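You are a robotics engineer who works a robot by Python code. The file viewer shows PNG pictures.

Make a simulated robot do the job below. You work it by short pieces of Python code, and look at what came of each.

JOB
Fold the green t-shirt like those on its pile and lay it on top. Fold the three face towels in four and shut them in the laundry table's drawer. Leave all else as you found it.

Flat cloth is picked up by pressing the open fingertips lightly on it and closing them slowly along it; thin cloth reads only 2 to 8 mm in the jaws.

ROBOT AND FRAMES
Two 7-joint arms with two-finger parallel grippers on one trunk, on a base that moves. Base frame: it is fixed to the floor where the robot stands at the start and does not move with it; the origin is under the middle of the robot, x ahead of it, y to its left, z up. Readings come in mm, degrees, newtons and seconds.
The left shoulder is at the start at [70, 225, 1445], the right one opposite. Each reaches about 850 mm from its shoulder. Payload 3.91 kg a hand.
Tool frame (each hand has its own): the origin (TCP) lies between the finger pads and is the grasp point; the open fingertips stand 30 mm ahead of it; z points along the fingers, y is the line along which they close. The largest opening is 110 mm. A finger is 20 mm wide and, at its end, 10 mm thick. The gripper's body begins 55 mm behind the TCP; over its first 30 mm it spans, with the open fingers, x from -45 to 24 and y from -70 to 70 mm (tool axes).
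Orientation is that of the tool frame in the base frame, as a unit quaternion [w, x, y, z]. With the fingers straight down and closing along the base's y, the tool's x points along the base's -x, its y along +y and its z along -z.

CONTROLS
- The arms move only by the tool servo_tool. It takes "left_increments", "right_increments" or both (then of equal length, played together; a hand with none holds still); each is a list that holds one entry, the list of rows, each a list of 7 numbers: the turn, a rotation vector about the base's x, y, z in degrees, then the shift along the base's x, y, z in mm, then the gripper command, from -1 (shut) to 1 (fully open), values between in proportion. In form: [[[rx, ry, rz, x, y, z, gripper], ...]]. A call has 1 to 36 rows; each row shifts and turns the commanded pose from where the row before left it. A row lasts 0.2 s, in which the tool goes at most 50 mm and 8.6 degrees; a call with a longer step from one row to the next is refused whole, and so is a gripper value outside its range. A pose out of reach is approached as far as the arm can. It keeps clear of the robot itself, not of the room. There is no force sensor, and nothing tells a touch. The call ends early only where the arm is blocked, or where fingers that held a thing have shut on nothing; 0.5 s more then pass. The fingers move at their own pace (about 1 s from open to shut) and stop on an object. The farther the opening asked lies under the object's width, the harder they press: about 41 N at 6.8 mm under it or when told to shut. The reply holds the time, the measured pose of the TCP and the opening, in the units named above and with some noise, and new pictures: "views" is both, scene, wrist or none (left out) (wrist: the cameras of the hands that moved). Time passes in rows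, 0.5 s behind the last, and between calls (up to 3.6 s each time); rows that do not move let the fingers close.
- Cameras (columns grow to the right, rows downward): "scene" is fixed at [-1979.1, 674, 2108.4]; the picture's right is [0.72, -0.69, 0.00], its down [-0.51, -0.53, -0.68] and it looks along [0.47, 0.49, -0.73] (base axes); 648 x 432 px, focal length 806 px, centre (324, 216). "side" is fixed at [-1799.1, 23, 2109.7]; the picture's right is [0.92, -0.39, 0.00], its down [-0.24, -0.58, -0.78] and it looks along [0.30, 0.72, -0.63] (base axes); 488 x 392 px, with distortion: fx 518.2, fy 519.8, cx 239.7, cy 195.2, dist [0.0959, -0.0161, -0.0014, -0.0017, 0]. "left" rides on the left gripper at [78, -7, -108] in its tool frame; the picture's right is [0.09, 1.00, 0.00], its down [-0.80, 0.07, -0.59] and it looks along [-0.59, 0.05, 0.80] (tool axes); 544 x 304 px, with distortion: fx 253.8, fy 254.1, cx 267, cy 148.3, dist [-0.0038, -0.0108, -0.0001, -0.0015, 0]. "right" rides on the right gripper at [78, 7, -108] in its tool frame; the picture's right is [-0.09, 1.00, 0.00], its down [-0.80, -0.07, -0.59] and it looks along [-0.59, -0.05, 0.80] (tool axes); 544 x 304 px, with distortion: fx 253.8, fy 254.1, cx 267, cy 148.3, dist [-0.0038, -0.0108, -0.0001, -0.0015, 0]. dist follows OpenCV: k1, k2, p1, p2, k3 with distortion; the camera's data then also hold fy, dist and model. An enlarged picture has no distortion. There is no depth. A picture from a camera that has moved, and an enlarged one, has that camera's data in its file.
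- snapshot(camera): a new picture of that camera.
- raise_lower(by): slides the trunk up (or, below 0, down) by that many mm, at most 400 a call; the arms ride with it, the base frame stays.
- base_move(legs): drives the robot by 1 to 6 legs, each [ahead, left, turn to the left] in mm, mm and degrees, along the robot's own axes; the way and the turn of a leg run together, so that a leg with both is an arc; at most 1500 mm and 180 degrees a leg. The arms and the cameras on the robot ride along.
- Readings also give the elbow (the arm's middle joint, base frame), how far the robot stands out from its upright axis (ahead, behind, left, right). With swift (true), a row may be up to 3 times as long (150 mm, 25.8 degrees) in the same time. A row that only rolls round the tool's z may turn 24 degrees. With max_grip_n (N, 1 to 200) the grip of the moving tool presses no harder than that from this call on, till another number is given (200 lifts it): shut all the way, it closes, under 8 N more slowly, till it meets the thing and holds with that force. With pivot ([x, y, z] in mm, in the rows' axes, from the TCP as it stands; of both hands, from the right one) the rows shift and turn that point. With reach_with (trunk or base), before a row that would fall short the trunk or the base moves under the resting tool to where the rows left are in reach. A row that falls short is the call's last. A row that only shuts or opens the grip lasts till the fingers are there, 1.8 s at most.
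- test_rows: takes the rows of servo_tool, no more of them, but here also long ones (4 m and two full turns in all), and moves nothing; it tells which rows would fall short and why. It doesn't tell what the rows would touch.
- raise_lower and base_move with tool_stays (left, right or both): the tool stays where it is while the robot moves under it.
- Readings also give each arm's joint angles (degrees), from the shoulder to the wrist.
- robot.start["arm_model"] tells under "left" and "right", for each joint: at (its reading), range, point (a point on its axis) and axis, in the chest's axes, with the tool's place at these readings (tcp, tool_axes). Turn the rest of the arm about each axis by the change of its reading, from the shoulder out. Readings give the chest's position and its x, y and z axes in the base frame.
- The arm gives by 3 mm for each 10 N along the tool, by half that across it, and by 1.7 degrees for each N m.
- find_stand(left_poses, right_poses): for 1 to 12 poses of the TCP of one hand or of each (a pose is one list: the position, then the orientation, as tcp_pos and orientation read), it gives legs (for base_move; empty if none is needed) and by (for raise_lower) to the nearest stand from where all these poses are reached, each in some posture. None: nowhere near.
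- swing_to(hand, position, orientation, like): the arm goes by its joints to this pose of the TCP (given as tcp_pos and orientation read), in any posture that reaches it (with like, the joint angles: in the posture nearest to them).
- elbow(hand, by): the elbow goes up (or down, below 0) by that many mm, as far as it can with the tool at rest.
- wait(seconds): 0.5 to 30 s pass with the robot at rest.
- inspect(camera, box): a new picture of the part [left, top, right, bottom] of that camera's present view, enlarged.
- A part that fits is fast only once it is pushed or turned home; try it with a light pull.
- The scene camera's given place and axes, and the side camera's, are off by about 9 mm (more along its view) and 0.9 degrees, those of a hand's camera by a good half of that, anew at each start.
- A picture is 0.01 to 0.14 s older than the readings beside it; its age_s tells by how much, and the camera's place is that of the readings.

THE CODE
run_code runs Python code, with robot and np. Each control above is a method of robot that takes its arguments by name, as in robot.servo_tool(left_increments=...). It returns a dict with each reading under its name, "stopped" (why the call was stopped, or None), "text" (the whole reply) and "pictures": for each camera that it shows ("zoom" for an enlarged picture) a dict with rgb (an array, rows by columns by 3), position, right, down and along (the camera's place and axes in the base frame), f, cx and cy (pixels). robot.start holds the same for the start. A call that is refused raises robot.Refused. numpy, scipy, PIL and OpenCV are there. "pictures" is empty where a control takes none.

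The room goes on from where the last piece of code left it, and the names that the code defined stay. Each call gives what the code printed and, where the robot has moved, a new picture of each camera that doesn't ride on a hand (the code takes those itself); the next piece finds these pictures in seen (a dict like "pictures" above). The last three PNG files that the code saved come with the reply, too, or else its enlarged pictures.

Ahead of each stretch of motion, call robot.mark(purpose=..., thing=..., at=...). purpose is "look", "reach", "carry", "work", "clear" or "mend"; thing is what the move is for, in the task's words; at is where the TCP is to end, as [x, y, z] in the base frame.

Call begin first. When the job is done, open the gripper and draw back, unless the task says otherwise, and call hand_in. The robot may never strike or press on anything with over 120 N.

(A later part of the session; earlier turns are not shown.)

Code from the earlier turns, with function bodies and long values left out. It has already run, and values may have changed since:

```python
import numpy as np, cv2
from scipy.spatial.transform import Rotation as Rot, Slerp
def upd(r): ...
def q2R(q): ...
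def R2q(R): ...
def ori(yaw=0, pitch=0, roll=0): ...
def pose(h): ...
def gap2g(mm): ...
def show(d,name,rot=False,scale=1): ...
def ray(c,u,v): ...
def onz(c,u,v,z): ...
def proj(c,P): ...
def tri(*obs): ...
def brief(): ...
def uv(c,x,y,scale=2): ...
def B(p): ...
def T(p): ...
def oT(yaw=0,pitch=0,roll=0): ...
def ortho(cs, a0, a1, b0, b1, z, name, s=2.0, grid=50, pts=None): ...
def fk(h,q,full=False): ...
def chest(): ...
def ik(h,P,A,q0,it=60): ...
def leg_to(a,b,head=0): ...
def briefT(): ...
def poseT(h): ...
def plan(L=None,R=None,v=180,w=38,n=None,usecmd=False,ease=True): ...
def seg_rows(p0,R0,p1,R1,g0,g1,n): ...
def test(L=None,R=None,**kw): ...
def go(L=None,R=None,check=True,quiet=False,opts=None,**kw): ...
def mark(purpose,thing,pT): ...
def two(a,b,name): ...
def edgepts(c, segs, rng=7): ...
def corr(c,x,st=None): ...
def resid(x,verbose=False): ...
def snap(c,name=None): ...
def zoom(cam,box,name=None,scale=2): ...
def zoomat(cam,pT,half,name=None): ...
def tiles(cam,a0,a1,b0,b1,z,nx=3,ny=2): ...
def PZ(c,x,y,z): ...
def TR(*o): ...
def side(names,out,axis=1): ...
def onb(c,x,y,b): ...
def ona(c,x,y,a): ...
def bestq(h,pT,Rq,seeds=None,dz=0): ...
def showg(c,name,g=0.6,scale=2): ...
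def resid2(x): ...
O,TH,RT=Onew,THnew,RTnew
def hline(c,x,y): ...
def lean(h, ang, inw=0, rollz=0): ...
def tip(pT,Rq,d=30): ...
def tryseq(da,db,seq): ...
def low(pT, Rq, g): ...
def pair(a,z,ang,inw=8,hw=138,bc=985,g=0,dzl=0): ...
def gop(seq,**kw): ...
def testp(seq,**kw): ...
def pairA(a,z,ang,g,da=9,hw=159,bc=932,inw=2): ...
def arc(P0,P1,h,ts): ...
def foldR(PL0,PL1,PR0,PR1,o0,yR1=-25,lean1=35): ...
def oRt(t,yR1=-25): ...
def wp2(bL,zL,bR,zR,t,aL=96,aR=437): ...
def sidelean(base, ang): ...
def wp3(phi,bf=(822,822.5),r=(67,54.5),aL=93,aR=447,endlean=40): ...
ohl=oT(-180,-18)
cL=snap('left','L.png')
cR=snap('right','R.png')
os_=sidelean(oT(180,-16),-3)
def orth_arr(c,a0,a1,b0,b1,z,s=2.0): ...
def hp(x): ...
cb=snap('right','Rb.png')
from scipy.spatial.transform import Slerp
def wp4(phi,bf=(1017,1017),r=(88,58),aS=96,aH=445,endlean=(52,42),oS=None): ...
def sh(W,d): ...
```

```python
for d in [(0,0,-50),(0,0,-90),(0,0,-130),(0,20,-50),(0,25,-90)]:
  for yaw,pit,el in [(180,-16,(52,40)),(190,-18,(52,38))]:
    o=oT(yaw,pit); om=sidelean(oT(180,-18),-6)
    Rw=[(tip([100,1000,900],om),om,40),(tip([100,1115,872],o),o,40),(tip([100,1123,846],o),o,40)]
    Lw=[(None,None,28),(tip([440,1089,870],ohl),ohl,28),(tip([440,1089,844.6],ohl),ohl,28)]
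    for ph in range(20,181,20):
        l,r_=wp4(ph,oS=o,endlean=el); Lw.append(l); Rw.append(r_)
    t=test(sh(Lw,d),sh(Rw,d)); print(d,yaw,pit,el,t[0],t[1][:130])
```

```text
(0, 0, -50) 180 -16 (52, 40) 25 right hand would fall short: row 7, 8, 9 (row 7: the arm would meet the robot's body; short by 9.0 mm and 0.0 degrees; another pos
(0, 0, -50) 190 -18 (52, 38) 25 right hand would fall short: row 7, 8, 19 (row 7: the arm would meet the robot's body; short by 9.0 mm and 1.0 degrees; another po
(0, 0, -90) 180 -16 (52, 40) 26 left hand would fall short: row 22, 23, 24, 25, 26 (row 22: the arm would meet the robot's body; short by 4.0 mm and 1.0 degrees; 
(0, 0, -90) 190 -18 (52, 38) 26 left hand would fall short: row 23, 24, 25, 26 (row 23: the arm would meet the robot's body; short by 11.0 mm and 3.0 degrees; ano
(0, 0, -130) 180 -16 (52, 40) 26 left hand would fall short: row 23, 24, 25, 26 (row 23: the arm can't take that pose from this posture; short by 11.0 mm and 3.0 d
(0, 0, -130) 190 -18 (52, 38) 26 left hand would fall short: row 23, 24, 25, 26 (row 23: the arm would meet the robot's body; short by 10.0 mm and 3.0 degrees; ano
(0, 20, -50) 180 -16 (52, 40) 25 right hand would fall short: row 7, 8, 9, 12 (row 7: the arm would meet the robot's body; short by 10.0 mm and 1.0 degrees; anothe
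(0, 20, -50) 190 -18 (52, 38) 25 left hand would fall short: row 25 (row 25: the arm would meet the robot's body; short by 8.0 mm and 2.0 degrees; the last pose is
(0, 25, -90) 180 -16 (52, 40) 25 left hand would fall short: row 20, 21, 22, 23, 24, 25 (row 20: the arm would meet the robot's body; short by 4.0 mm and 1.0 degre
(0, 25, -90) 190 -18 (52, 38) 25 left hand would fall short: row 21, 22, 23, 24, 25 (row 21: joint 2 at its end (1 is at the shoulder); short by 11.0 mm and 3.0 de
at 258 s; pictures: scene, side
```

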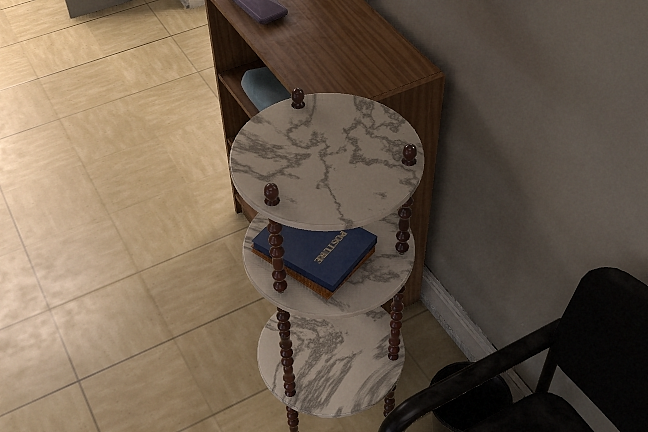

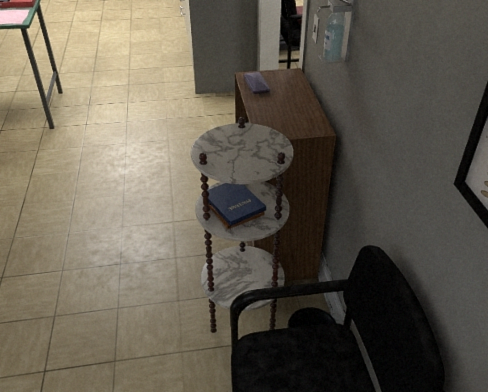

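```python
for d,yaw,pit,el in [((0,0,-70),190,-18,(52,35)),((0,0,-70),195,-20,(52,36)),((0,0,-80),185,-16,(52,34)),((0,0,-60),195,-20,(52,38)),((0,15,0),190,-18,(52,35)),((0,20,0),190,-18,(52,33)),((0,10,0),195,-22,(52,36)),((0,0,0),195,-24,(52,40)),((0,0,0),200,-26,(52,40))]:
    o=oT(yaw,pit); om=sidelean(oT(185,-20),-12); o2=sidelean(o,-8)
    Rw=[(tip([100,1000,890],om),om,40),(tip([100,1105,868],o2),o2,40),(tip([100,1123,846],o),o,40)]
    Lw=[(None,None,28),(tip([440,1089,870],ohl),ohl,28),(tip([440,1089,844.6],ohl),ohl,28)]
    for ph in range(20,181,20):
        l,r_=wp4(ph,oS=o,endlean=el); Lw.append(l); Rw.append(r_)
    t=test(sh(Lw,d),sh(Rw,d)); print(d,yaw,pit,el,t[0],t[1][:130])
```

```text
(0, 0, -70) 190 -18 (52, 35) 26 left hand would fall short: row 23, 24, 25, 26 (row 23: the arm would meet the robot's body; short by 7.0 mm and 2.0 degrees; anot
(0, 0, -70) 195 -20 (52, 36) 25 left hand would fall short: row 22, 23, 24, 25 (row 22: the arm would meet the robot's body; short by 8.0 mm and 2.0 degrees; anot
(0, 0, -80) 185 -16 (52, 34) 26 left hand would fall short: row 23, 24, 25, 26 (row 23: the arm would meet the robot's body; short by 4.0 mm and 1.0 degrees; anot
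(0, 0, -60) 195 -20 (52, 38) 25 left hand would fall short: row 22, 23, 24, 25 (row 22: joint 2 at its end (1 is at the shoulder); short by 11.0 mm and 3.0 degree
(0, 15, 0) 190 -18 (52, 35) 25 left hand would fall short: row 25 (row 25: the arm would meet the robot's body; short by 7.0 mm and 2.0 degrees; the last pose is
(0, 20, 0) 190 -18 (52, 33) 25 left hand would fall short: row 25 (row 25: the arm would meet the robot's body; short by 4.0 mm and 1.0 degrees; the last pose is
(0, 10, 0) 195 -22 (52, 36) 24 left hand would fall short: row 24 (row 24: the arm would meet the robot's body; short by 5.0 mm and 1.0 degrees; the last pose is
(0, 0, 0) 195 -24 (52, 40) 25 left hand would fall short: row 25 (row 25: the arm would meet the robot's body; short by 10.0 mm and 3.0 degrees; the last pose i
(0, 0, 0) 200 -26 (52, 40) 25 left hand would fall short: row 25 (row 25: the arm would meet the robot's body; short by 10.0 mm and 3.0 degrees; the last pose i
at 258 s; pictures: scene, side
```

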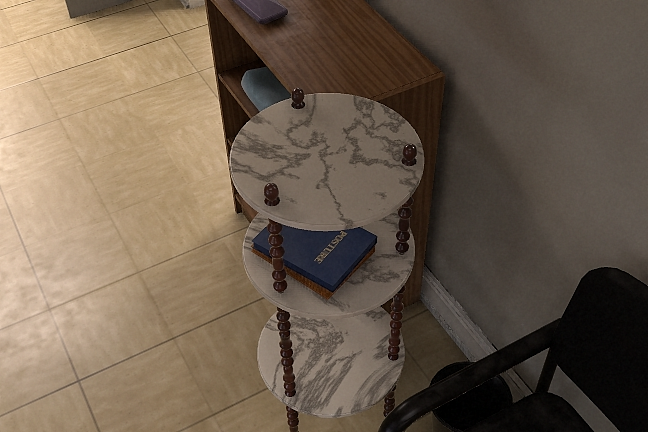

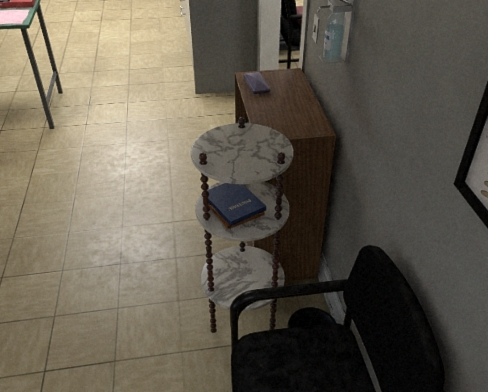

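```python
oS=oT(195,-24); om=sidelean(oT(185,-20),-12); o2=sidelean(oS,-8)
Rw=[(tip([98,1000,892],om),om,40),(tip([95,1108,872],o2),o2,40),(tip([94,1122,860],oS),oS,40)]
Lw=[(None,None,28),(tip([439,1089,885],ohl),ohl,28),(tip([440,1089,860],ohl),ohl,28)]
mark('reach','green t-shirt (left sleeve and hem)',tip([94,1123,846],oS))
go(Lw,Rw,v=150)
cR=snap('right','R.png'); cL=snap('left','L.png')
ortho([cR],20,190,1040,1180,846,'oa.png',s=3.5,grid=25); ortho([cL],350,520,1020,1160,844,'ob.png',s=3.5,grid=25); side(['oa.png','ob.png'],'o1.png')
```

```text
NOT RUN 10 right hand would fall short: row 9, 10 (row 9: the arm would meet the robot's body; short by 8.0 mm and 3.0 degrees; another posture of the arm reaches the last pose; with reach_with the robot looks for a place from which the rows are in reach)
Traceback (most recent call last):
  File "code122", line 5, in <module>
    go(Lw,Rw,v=150)
    ~~^^^^^^^^^^^^^
RuntimeError: out of reach
at 258 s; pictures: scene, side
```

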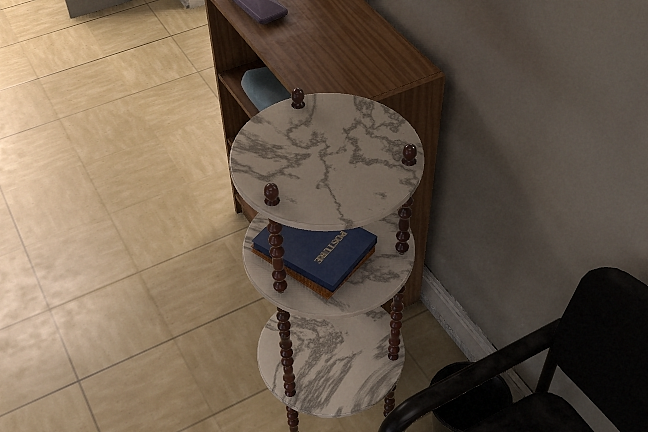

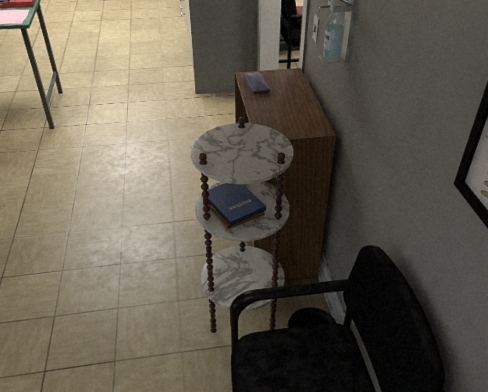

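```python
import re
def short(t):
    return t[0],[ (m.group(1),m.group(2),m.group(3)[:22],m.group(4)) for m in re.finditer(r"(left|right) hand would fall short: row ([\d, ]+) \(row \d+: ([^;]*); short by ([\d.]+)",t[1])] or t[1]
for d,yaw,pit,el in [((0,0,0),195,-24,(52,35)),((0,0,0),205,-24,(52,35)),((0,15,0),195,-22,(52,32)),((0,30,0),190,-20,(52,28)),((0,45,0),190,-20,(52,26)),((0,45,0),180,-16,(52,26)),((0,60,0),185,-18,(52,22)),((20,30,0),190,-20,(52,32)),((30,30,0),190,-20,(52,34)),((-30,40,0),190,-20,(52,34))]:
    o=oT(yaw,pit); om=sidelean(oT(185,-20),-12); o2=sidelean(o,-8)
    Rw=[(tip([98,1000,890],om),om,40),(tip([95,1105,870],o2),o2,40),(tip([94,1122,860],o),o,40),(tip([94,1123,846],o),o,40)]
    Lw=[(None,None,28),(None,None,28),(tip([440,1089,870],ohl),ohl,28),(tip([440,1089,844.6],ohl),ohl,28)]
    for ph in range(20,181,20):
        l,r_=wp4(ph,oS=o,endlean=el,aS=91); Lw.append(l); Rw.append(r_)
    print(d,yaw,pit,el,short(test(sh(Lw,d),sh(Rw,d))))
```

```text
(0, 0, 0) 195 -24 (52, 35) (26, [('right', '8, 13', 'the arm would meet the', '10.0')])
(0, 0, 0) 205 -24 (52, 35) (26, [('right', '9', 'the arm would meet the', '11.0')])
(0, 15, 0) 195 -22 (52, 32) (25, [('right', '7', 'the arm would meet the', '4.0')])
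(0, 30, 0) 190 -20 (52, 28) (25, [('right', '8', 'the arm would meet the', '11.0')])
(0, 45, 0) 190 -20 (52, 26) (24, 'every row is in reach')
(0, 45, 0) 180 -16 (52, 26) (25, [('right', '8', 'the arm would meet the', '10.0')])
(0, 60, 0) 185 -18 (52, 22) (25, 'every row is in reach')
(20, 30, 0) 190 -20 (52, 32) (25, [('right', '7, 8, 19', 'the arm would meet the', '4.0')])
(30, 30, 0) 190 -20 (52, 34) (25, [('right', '7, 8, 18', 'the arm would meet the', '9.0')])
(-30, 40, 0) 190 -20 (52, 34) (25, [('left', '22, 23, 24, 25', 'the arm would meet the', '5.0')])
at 258 s; pictures: scene, side
```

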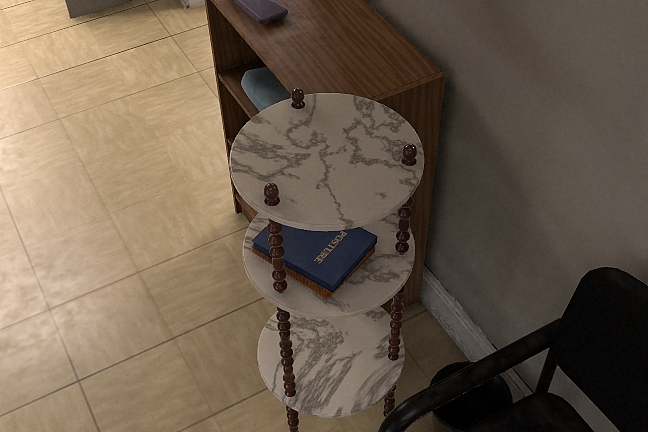

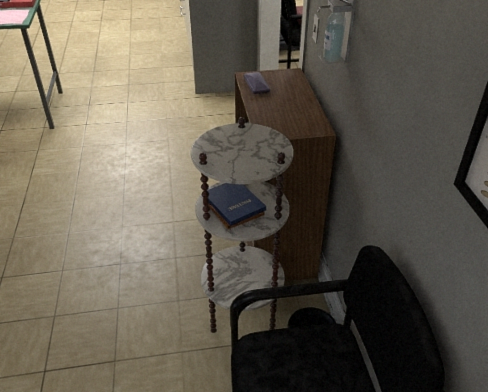

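```python
for yaw,pit,ln,v in [(195,-24,-14,90),(195,-24,-20,60),(200,-24,-16,70),(205,-24,-16,70),(205,-20,-16,70),(210,-24,-16,70)]:
    o=oT(yaw,pit); om=sidelean(oT(185,-20),-16); o2=sidelean(o,ln)
    Rw=[(tip([98,1000,885],om),om,40),(tip([95,1112,866],o2),o2,40),(tip([94,1123,852],sidelean(o,-4)),sidelean(o,-4),40),(tip([94,1123,846],o),o,40)]
    Lw=[(None,None,28),(None,None,28),(tip([440,1089,860],ohl),ohl,28),(tip([440,1089,844.6],ohl),ohl,28)]
    Rw.append((tip([96,1105,846],o),o,0)); Lw.append((tip([440,1076,844.6],ohl),ohl,0))
    for ph in range(20,181,20):
        l,r_=wp4(ph,oS=o,endlean=(52,35),aS=91)
        ex=-10*np.sin(np.radians(min(ph*1.5,180))); oo=sidelean(r_[1],ex); pt=r_[0]+30*(RT.inv()*r_[1]).apply([0,0,1])
        Lw.append(l); Rw.append((tip(pt,oo),oo,0))
    print(yaw,pit,ln,v,short(test(Lw,Rw,v=v,w=25)))
```

```text
195 -24 -14 90 (38, [('right', '13', 'the arm would meet the', '6.0')])
195 -24 -20 60 (55, [('right', '15', 'the arm would meet the', '3.0')])
200 -24 -16 70 (52, 'every row is in reach')
205 -24 -16 70 (52, 'every row is in reach')
205 -20 -16 70 (52, 'every row is in reach')
210 -24 -16 70 (52, 'every row is in reach')
at 258 s; pictures: scene, side
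```

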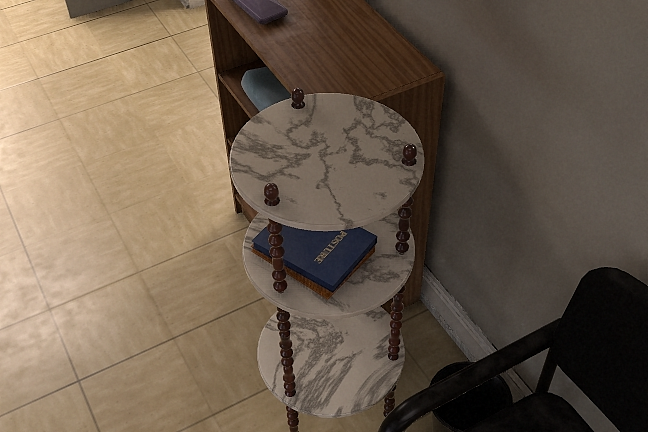

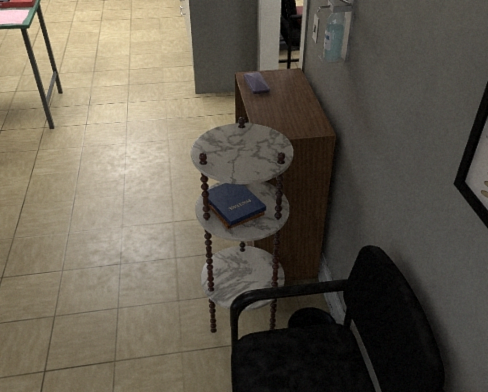

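```python
oS=oT(205,-20); om=sidelean(oT(188,-20),-14); o2=sidelean(oS,-14); o3=sidelean(oS,-5)
Rw=[(tip([100,1000,890],om),om,40),(tip([100,1112,872],o2),o2,40),(tip([100,1125,857],o3),o3,40)]
Lw=[(None,None,28),(tip([439,1089,885],ohl),ohl,28),(tip([440,1089,857],ohl),ohl,28)]
for v in [130,110,90,70]:
    t=short(test(Lw,Rw,v=v,w=28)); print(v,t)
    if isinstance(t[1],str): break
mark('reach','green t-shirt (left sleeve and hem)',tip([100,1125,846],oS))
go(Lw,Rw,v=v,w=28)
cR=snap('right','R.png'); cL=snap('left','L.png')
ortho([cR],20,190,1040,1180,846,'oa.png',s=3.5,grid=25); ortho([cL],350,520,1020,1160,844,'ob.png',s=3.5,grid=25); side(['oa.png','ob.png'],'o1.png')
show(cR['rgb'],'R.png',True,2); show(cL['rgb'],'L.png',True,2)
```

```text
130 (12, 'every row is in reach')
left [ 430.2 1088.7  885.4] z [ 0.31  0.   -0.95] y [ 0. -1.  0.] gap 27.8 J [91.7, 21.1, -124.9, 68.9, -46.7, -1.3, -37.4] elb [ 151. 1243. 1283.]
right [  90.3 1117.7  884.6] z [ 0.31  0.22 -0.93] y [ 0.43 -0.9  -0.08] gap 39.5 J [78.6, -18.9, -111.8, 91.1, -65.1, -32.7, -6.9] elb [ 135.  814. 1224.]
t 260.7 base [-204.  926.] -0.1 chest z 1286.1 stopped None
at 261 s; pictures: scene, side, o1.png, R.png, L.png
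```

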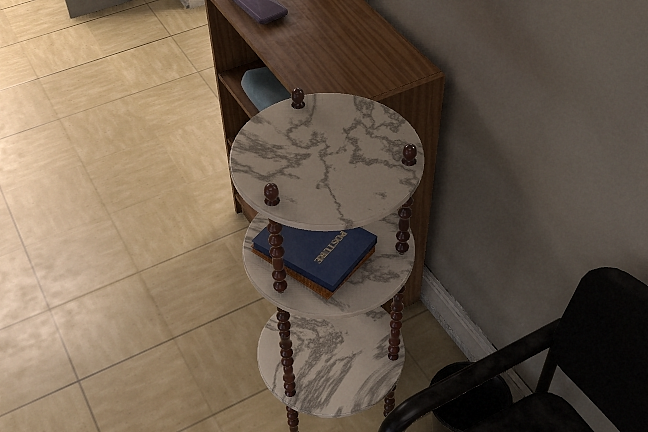

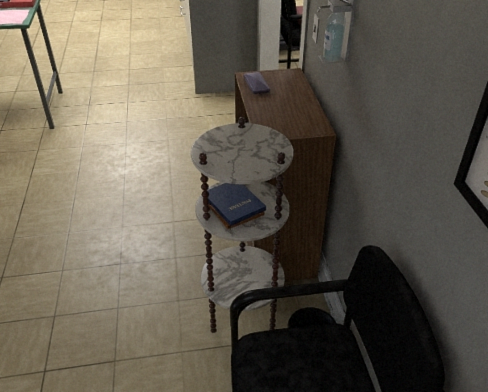

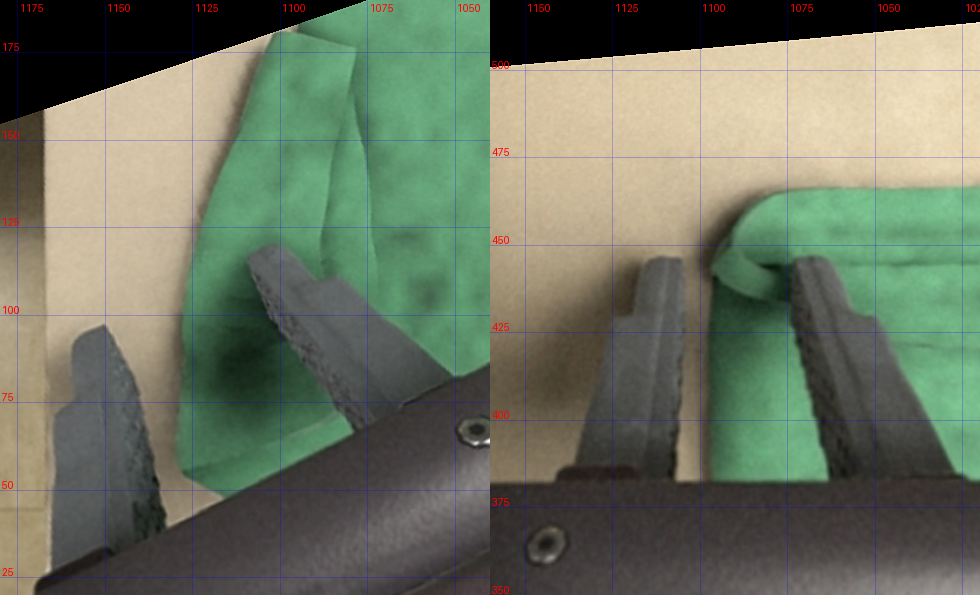

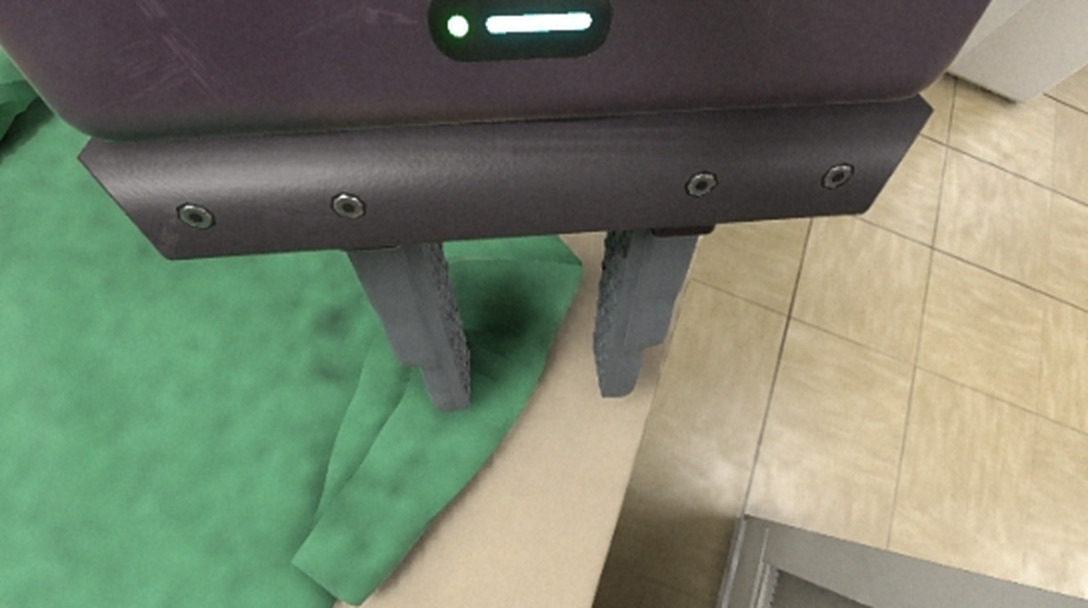

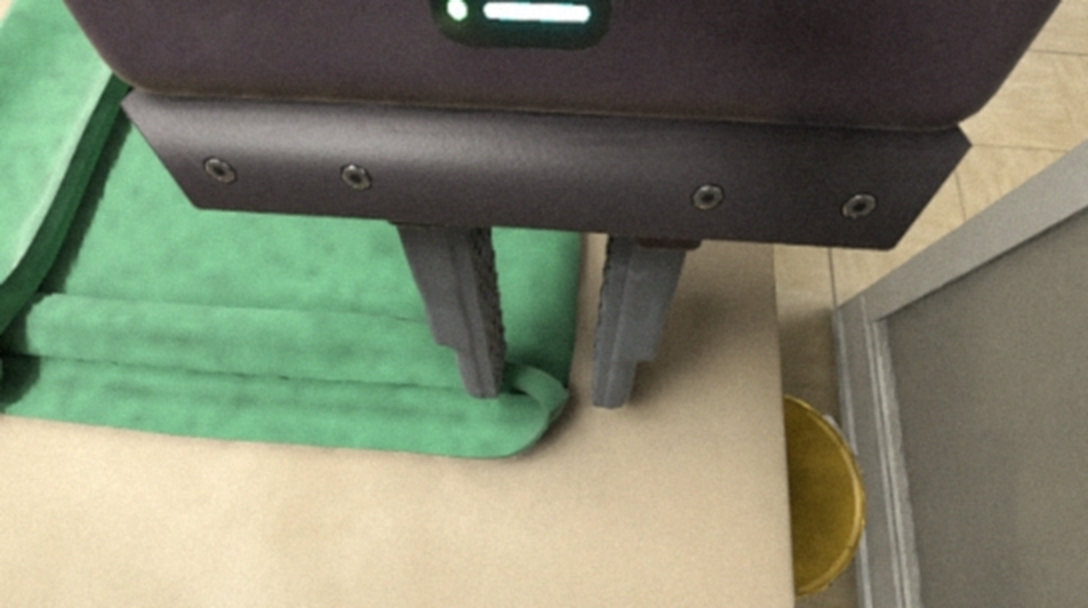

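```python
mark('reach','green t-shirt (left sleeve and hem)',tip([105,1101,846],oS))
go([(tip([435,1086.5,852],ohl),ohl,28),(tip([435,1086.5,844.6],ohl),ohl,28)],[(tip([98,1118,853],oS),oS,40),(tip([98,1117,846],oS),oS,40)],v=40,quiet=True)
Lw=[];Rw=[]
for k in range(1,7):
    f=k/6
    Lw.append((tip([435,1086.5-12.5*f,844.6],ohl),ohl,28*(1-f))); Rw.append((tip([98+7.5*f,1117-16*f,846],oS),oS,40*(1-f)))
Lw.append(Lw[-1]); Rw.append(Rw[-1])
go(Lw,Rw,n=[1]*7,usecmd=True,ease=False)
cR=snap('right','R.png'); cL=snap('left','L.png')
```

```text
left [ 426.4 1075.1  874.2] z [ 0.31  0.   -0.95] y [ 0. -1. -0.] gap 3.0 J [88.1, 20.1, -120.8, 67.0, -48.6, -4.2, -38.9] elb [ 153. 1237. 1267.]
right [  96.9 1097.7  875.2] z [ 0.31  0.14 -0.94] y [ 0.42 -0.91 -0.  ] gap 3.0 J [71.2, -15.9, -107.0, 88.6, -73.6, -37.5, -11.6] elb [ 131.  801. 1190.]
t 263.7 base [-204.  926.] -0.1 chest z 1286.5 stopped None
at 264 s; pictures: scene, side, R.png, L.png
```

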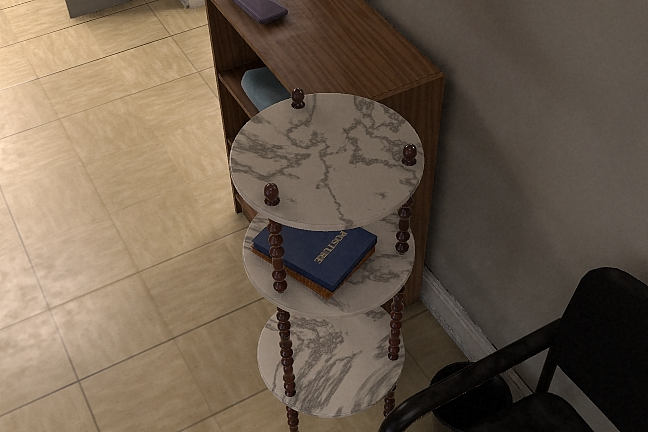

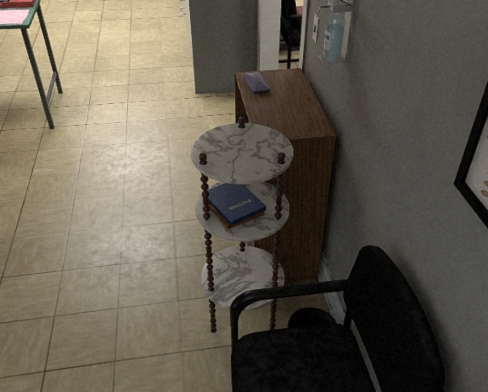

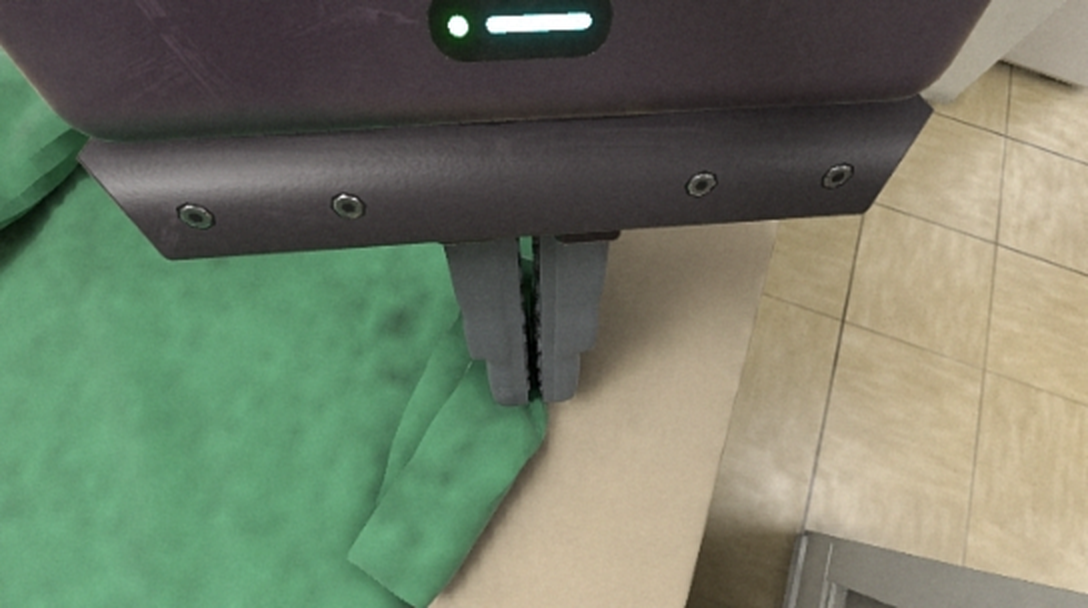

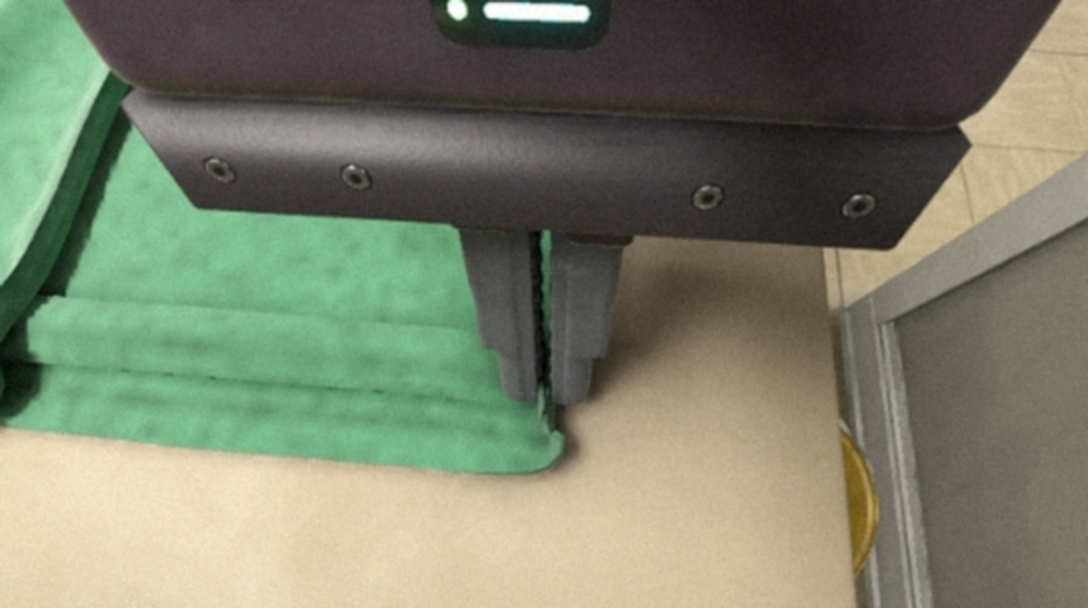

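```python
slS=Slerp([0,1],Rot.concatenate([oS,oT(175,-12)]))
def wp5(phi,bf=(1013,1017),r=(88,57),aS=102,aH=437,endlean=(52,35)):
    ph=np.radians(phi); out=[]
    for k,(a_,base) in enumerate([(aS,slS(min(1,max(0,(phi-20)/120)))),(aH,ohl)]):
        ln=endlean[k]*(max(0,(phi-50)/130) if k else phi/180)
        rr=r[k]-5*max(0,(phi-90)/90)
        b_=bf[k]+rr*np.cos(ph); z_=847+10*min(1,phi/90)+r[k]*np.sin(ph)
        oo=sidelean(base,-ln)
        out.append((tip([a_,b_,z_],oo),oo,0))
    return out[1],out[0]
seq=[wp5(p) for p in range(15,181,15)]
print(short(test([s[0] for s in seq],[s[1] for s in seq],v=90,w=30)))
mark('work','green t-shirt (fold the left side in)',seq[-1][1][0])
gop(seq[:7],v=100,w=30,usecmd=True)
cR=snap('right','R.png'); cL=snap('left','L.png')
```

```text
(24, 'every row is in reach')
left [428.4 994.3 939.5] z [ 0.31  0.24 -0.92] y [ 0.   -0.97 -0.26] gap 3.0 J [92.9, -0.9, -120.4, 55.5, -68.7, -4.3, -32.9] elb [ 165. 1128. 1292.]
right [ 95.8 974.4 967.1] z [ 0.25  0.51 -0.82] y [ 0.06 -0.86 -0.51] gap 3.0 J [69.3, 33.0, -96.1, 132.2, -51.8, -40.2, -10.3] elb [ 109.  553. 1192.]
t 267.0 base [-204.  926.] -0.1 chest z 1286.5 stopped None
at 268 s; pictures: scene, side, R.png, L.png
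```

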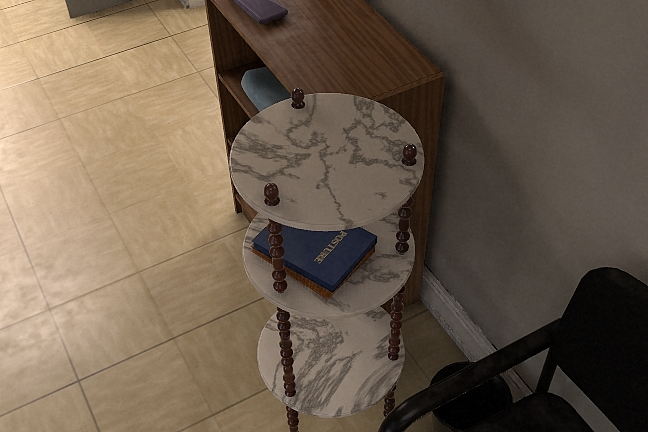

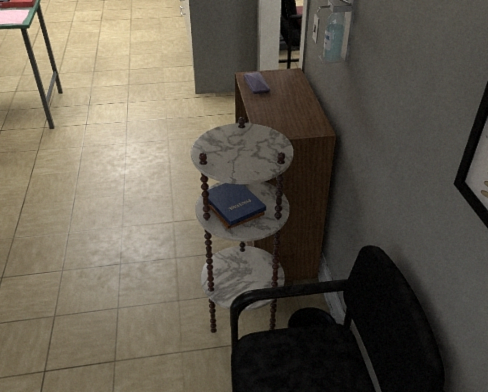

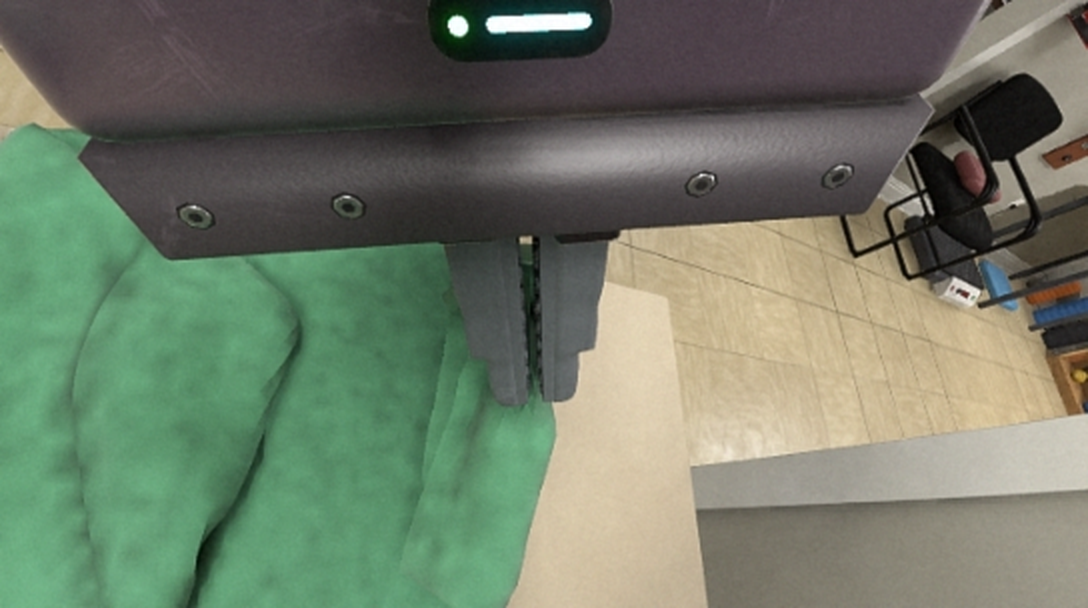

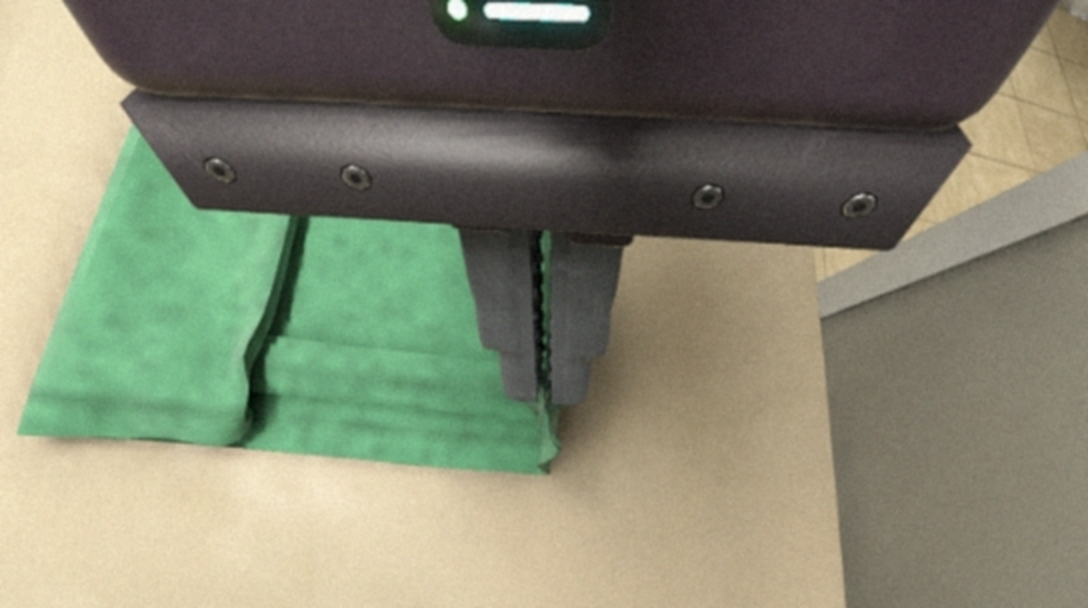

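```python
print(PZ(cL,545,472,843),PZ(cL,20,433,845))
seq=[wp5(p,endlean=(46,35)) for p in [120,135,150,163]]
l,r_=wp5(180,endlean=(46,35)); 
# shallow finish
l2,r2=wp5(172,endlean=(46,35)); r2=(r2[0]+[0,7,-2],r2[1],0); l2=(l2[0]+[0,2,-1],l2[1],0)
seq+=[(l2,r2),(l,(r_[0]+[0,0,3],r_[1],0))]
gop(seq,v=90,w=30,usecmd=True)
cR=snap('right','R.png'); cL=snap('left','L.png')
ortho([cL],300,520,780,1080,846,'o1.png',s=3,grid=25)
```

```text
[ 466.5 1020.   843. ] [470.1 826.8 845. ]
left [428.4 947.5 880.7] z [ 0.31  0.55 -0.78] y [-0.   -0.82 -0.58] gap 3.0 J [57.5, -13.6, -58.0, 28.4, -33.6, -85.1, -109.1] elb [ 113. 1063. 1141.]
right [ 96.4 909.2 881.5] z [ 0.21  0.69 -0.69] y [-0.09 -0.69 -0.72] gap 3.0 J [53.0, 56.7, -106.3, 125.7, -10.3, -20.3, -47.4] elb [   5.  460. 1173.]
t 273.3 base [-204.  926.] -0.1 chest z 1286.3 stopped None
at 273 s; pictures: scene, side, R.png, L.png, o1.png
```

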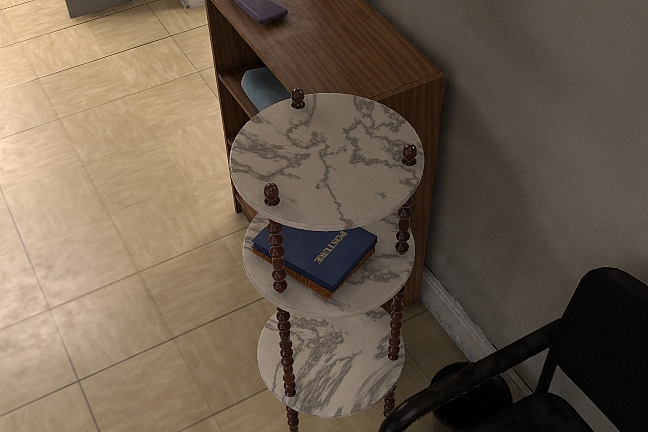

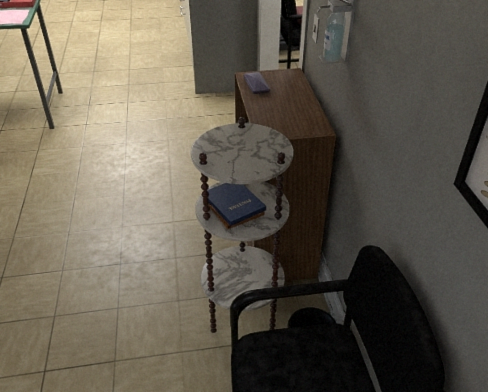

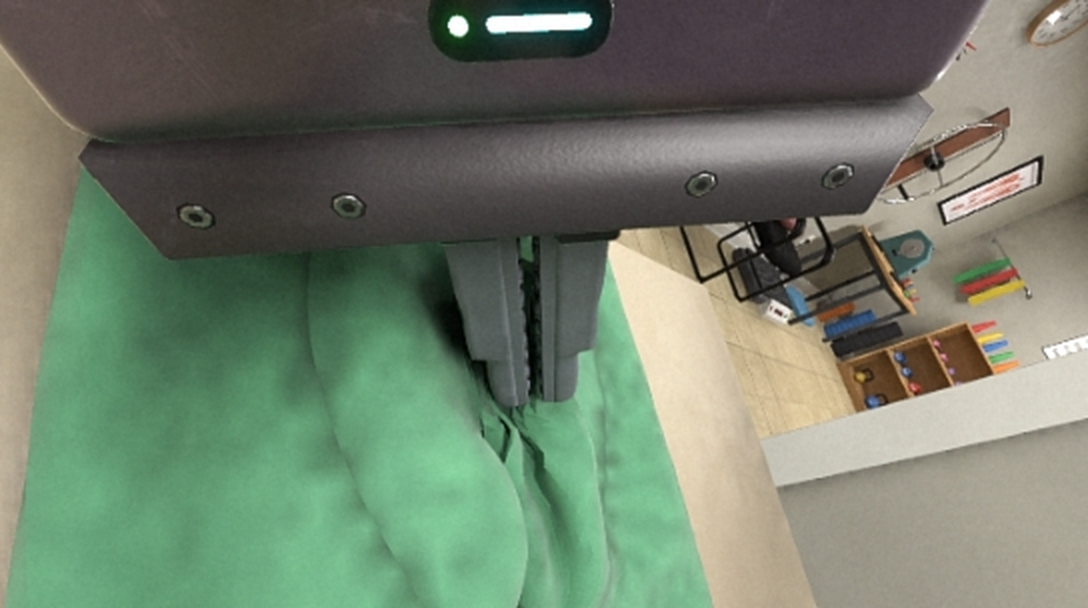

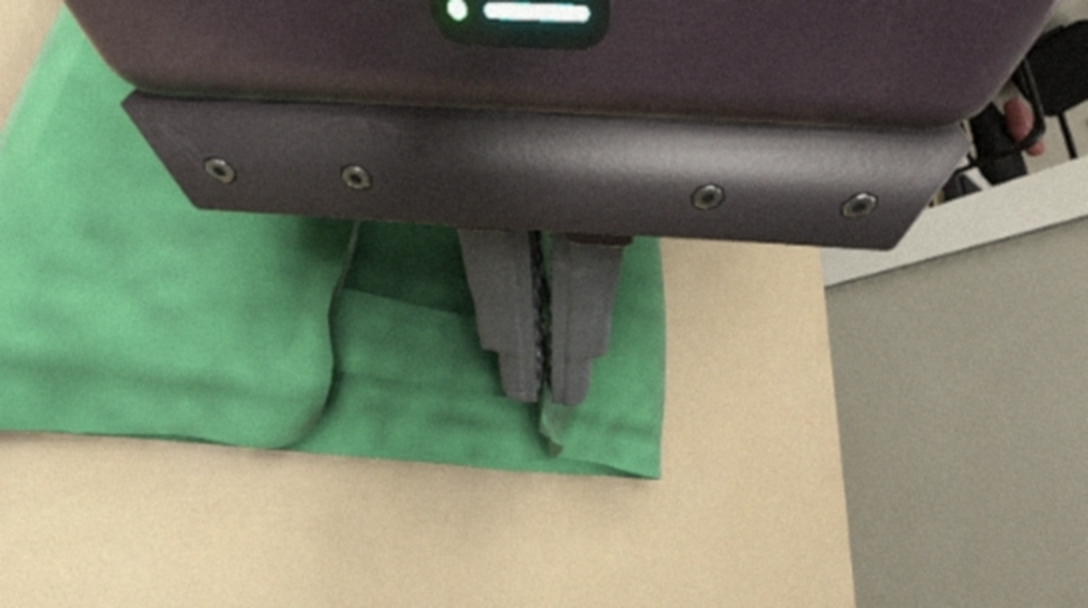

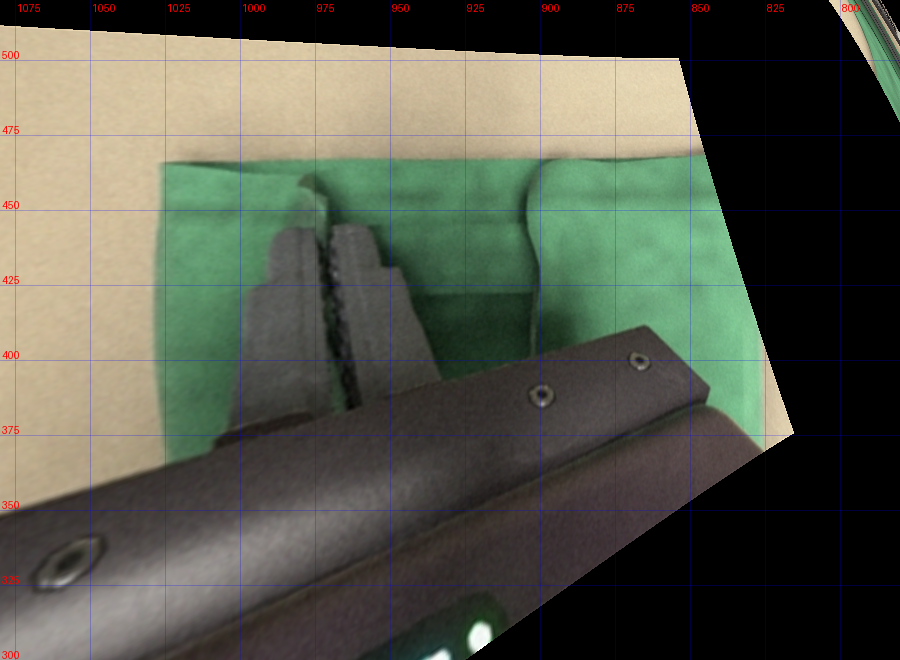

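```python
for px in [(610,250),(640,350),(680,480),(705,600)]: print(PZ(cR,*px,849),PZ(cR,*px,853))
for px in [(75,200),(50,380),(25,540)]: print(PZ(cR,*px,846))
pl,Rl=poseT('left')[0],pose('left')[1]; print(poseT('left'),pose('left'))
```

```text
[  21.7 1019.8  849. ] [  26.2 1012.6  853. ]
[  77.2 1023.2  849. ] [  79.8 1015.9  853. ]
[ 138.1 1027.7  849. ] [ 138.5 1020.2  853. ]
[ 183.9 1021.6  849. ] [ 182.8 1014.3  853. ]
[ 73.1 819.1 846. ]
[110.7 821.4 846. ]
[136.9 822.2 846. ]
(array([428.3695318, 947.5064212, 880.7      ]), Rotation.from_matrix(array([[ 0.86788683, -0.21849508,  0.44613041],
                            [-0.42658278, -0.78800678,  0.44392842],
                            [ 0.25455761, -0.57559118, -0.77710695]]))) (array([1310.9,  623.3,  880.7]), Rotation.from_matrix(array([[ 0.86788683, -0.21849508,  0.44613041],
                            [-0.42658278, -0.78800678,  0.44392842],
                            [ 0.25455761, -0.57559118, -0.77710695]])))
at 273 s; pictures: none, as the robot has not moved
```

```python
def tipof(h):
    p,Rq=poseT(h); return p+30*(RT.inv()*Rq).apply([0,0,1])
tl,tr=tipof('left'),tipof('right'); Rl=pose('left')[1]; Rr=pose('right')[1]
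l1=sidelean(ohl,-30); l2=sidelean(oT(-165,-14),-12); l3=oT(-110,4)
r2=sidelean(oT(165,-10),-35); r3=oT(100,4)
Lw=[(None,None,18),(tip(tl+[0,-14,6],l1),l1,18),(tip(tl+[0,-30,32],l2),l2,24),(tip([440,1010,1000],l3),l3,36)]
Rw=[(None,None,18),(tip(tr+[0,-18,7],Rr),Rr,18),(tip(tr+[5,-48,36],r2),r2,24),(tip([215,790,1040],r3),r3,36)]
print(short(test(Lw,Rw,v=140,w=36)))
```

```text
(16, 'every row is in reach')
at 273 s; pictures: scene, side
```

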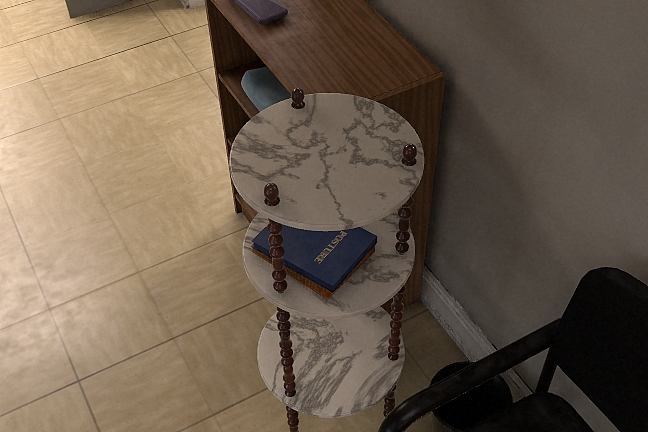

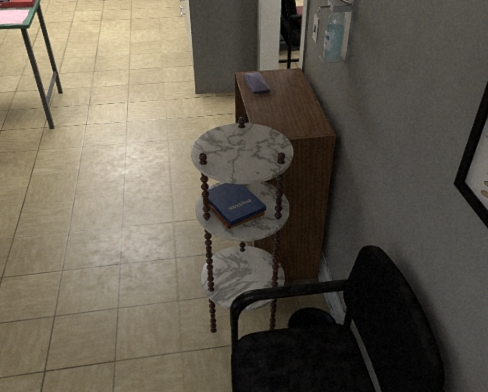

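```python
mark('clear','green t-shirt',Rw[-1][0])
go([(None,None,18)],[(None,None,18)],n=[3],quiet=True)
go(Lw[1:],Rw[1:],v=140,w=36)
cR=snap('right','R.png'); cL=snap('left','L.png')
ortho([cR],-40,520,760,1080,850,'o1.png',s=2,grid=50)
```

```text
left [ 440.1 1011.8 1029.3] z [-0.02 -0.06 -1.  ] y [ 0.94 -0.35  0.  ] gap 35.0 J [50.3, -13.5, 3.0, 59.4, -19.8, -111.7, -83.1] elb [ 102. 1081. 1115.]
right [ 215.   788.1 1068.8] z [-0.02  0.07 -1.  ] y [-0.98 -0.17  0.  ] gap 35.8 J [107.6, 42.4, -101.2, 116.1, -81.5, 13.9, 63.6] elb [  89.  513. 1354.]
t 278.6 base [-204.  926.] -0.1 chest z 1285.9 stopped None
at 279 s; pictures: scene, side, R.png, L.png, o1.png
```

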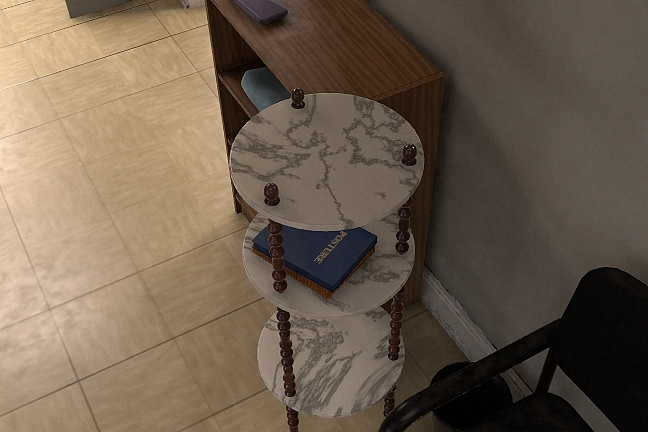

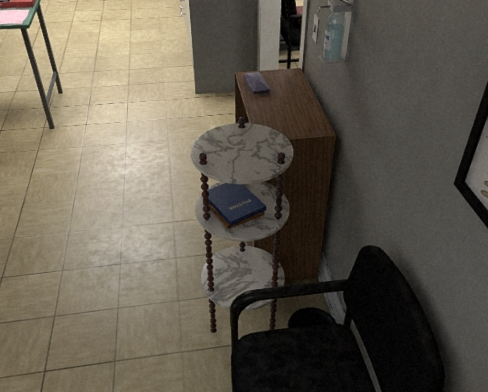

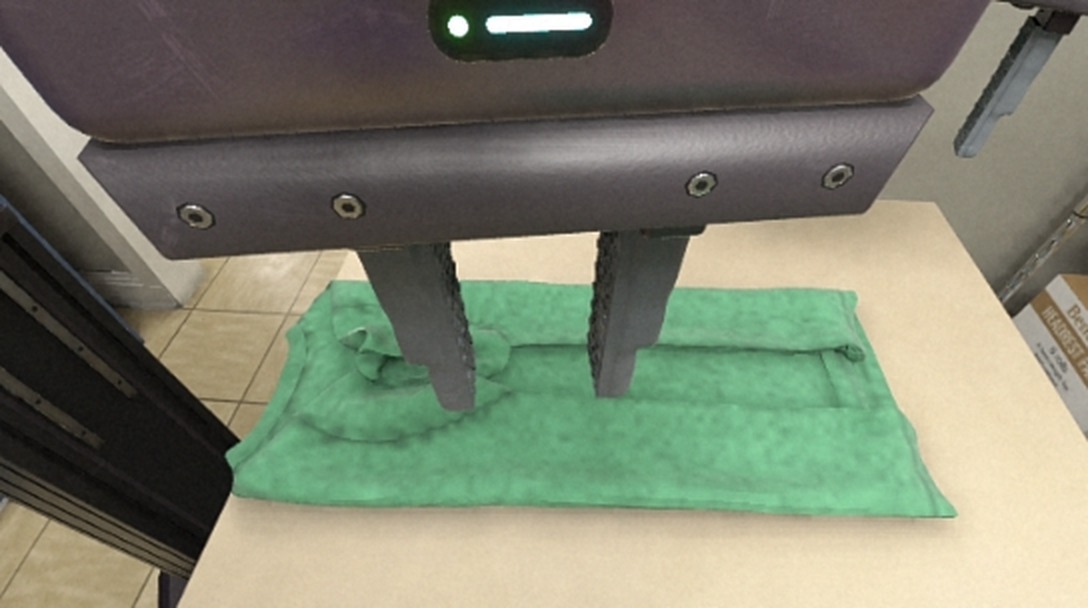

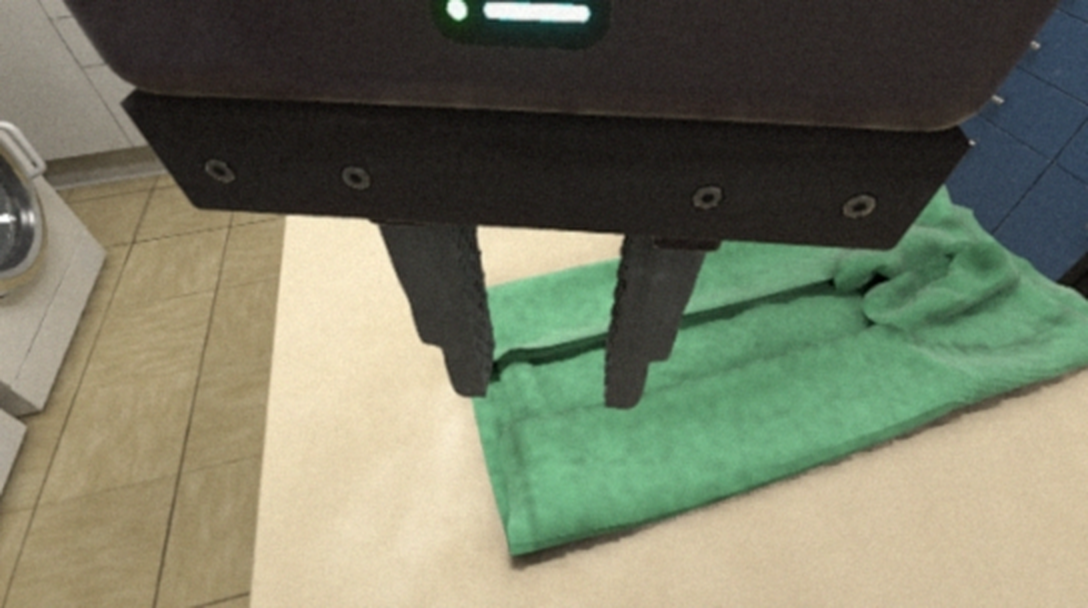

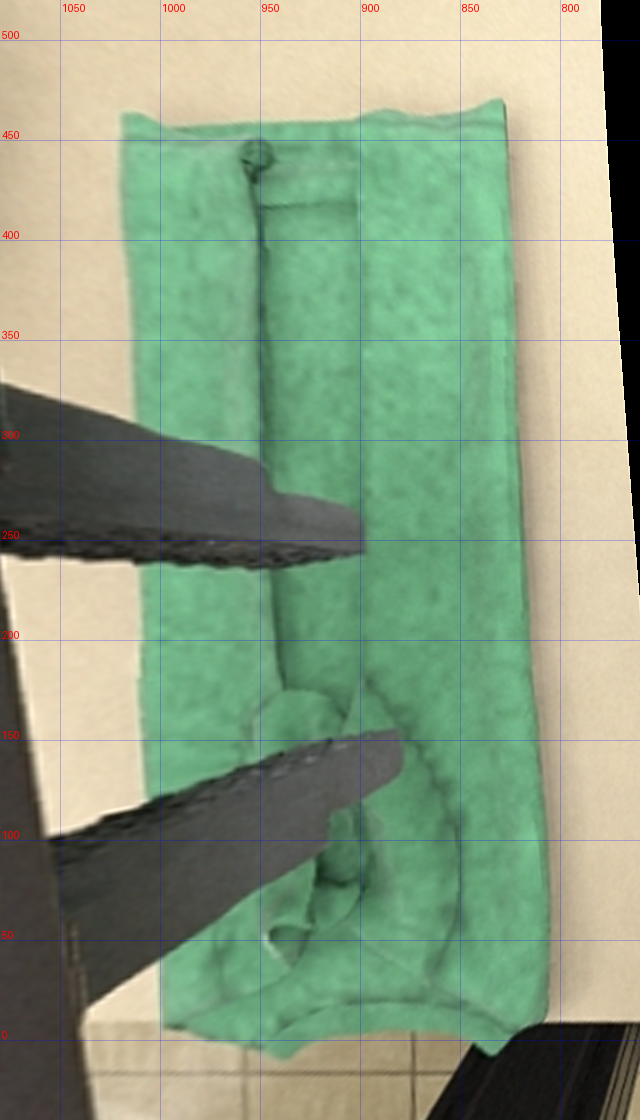

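```python
c1=zoomat('right',[100,925,855],70,'z1.png')
c2=zoomat('left',[100,925,855],60,'z2.png')
c3=zoomat('right',[440,925,848],80,'z3.png')
```

```text
at 279 s; pictures: z1.png, z2.png, z3.png
```

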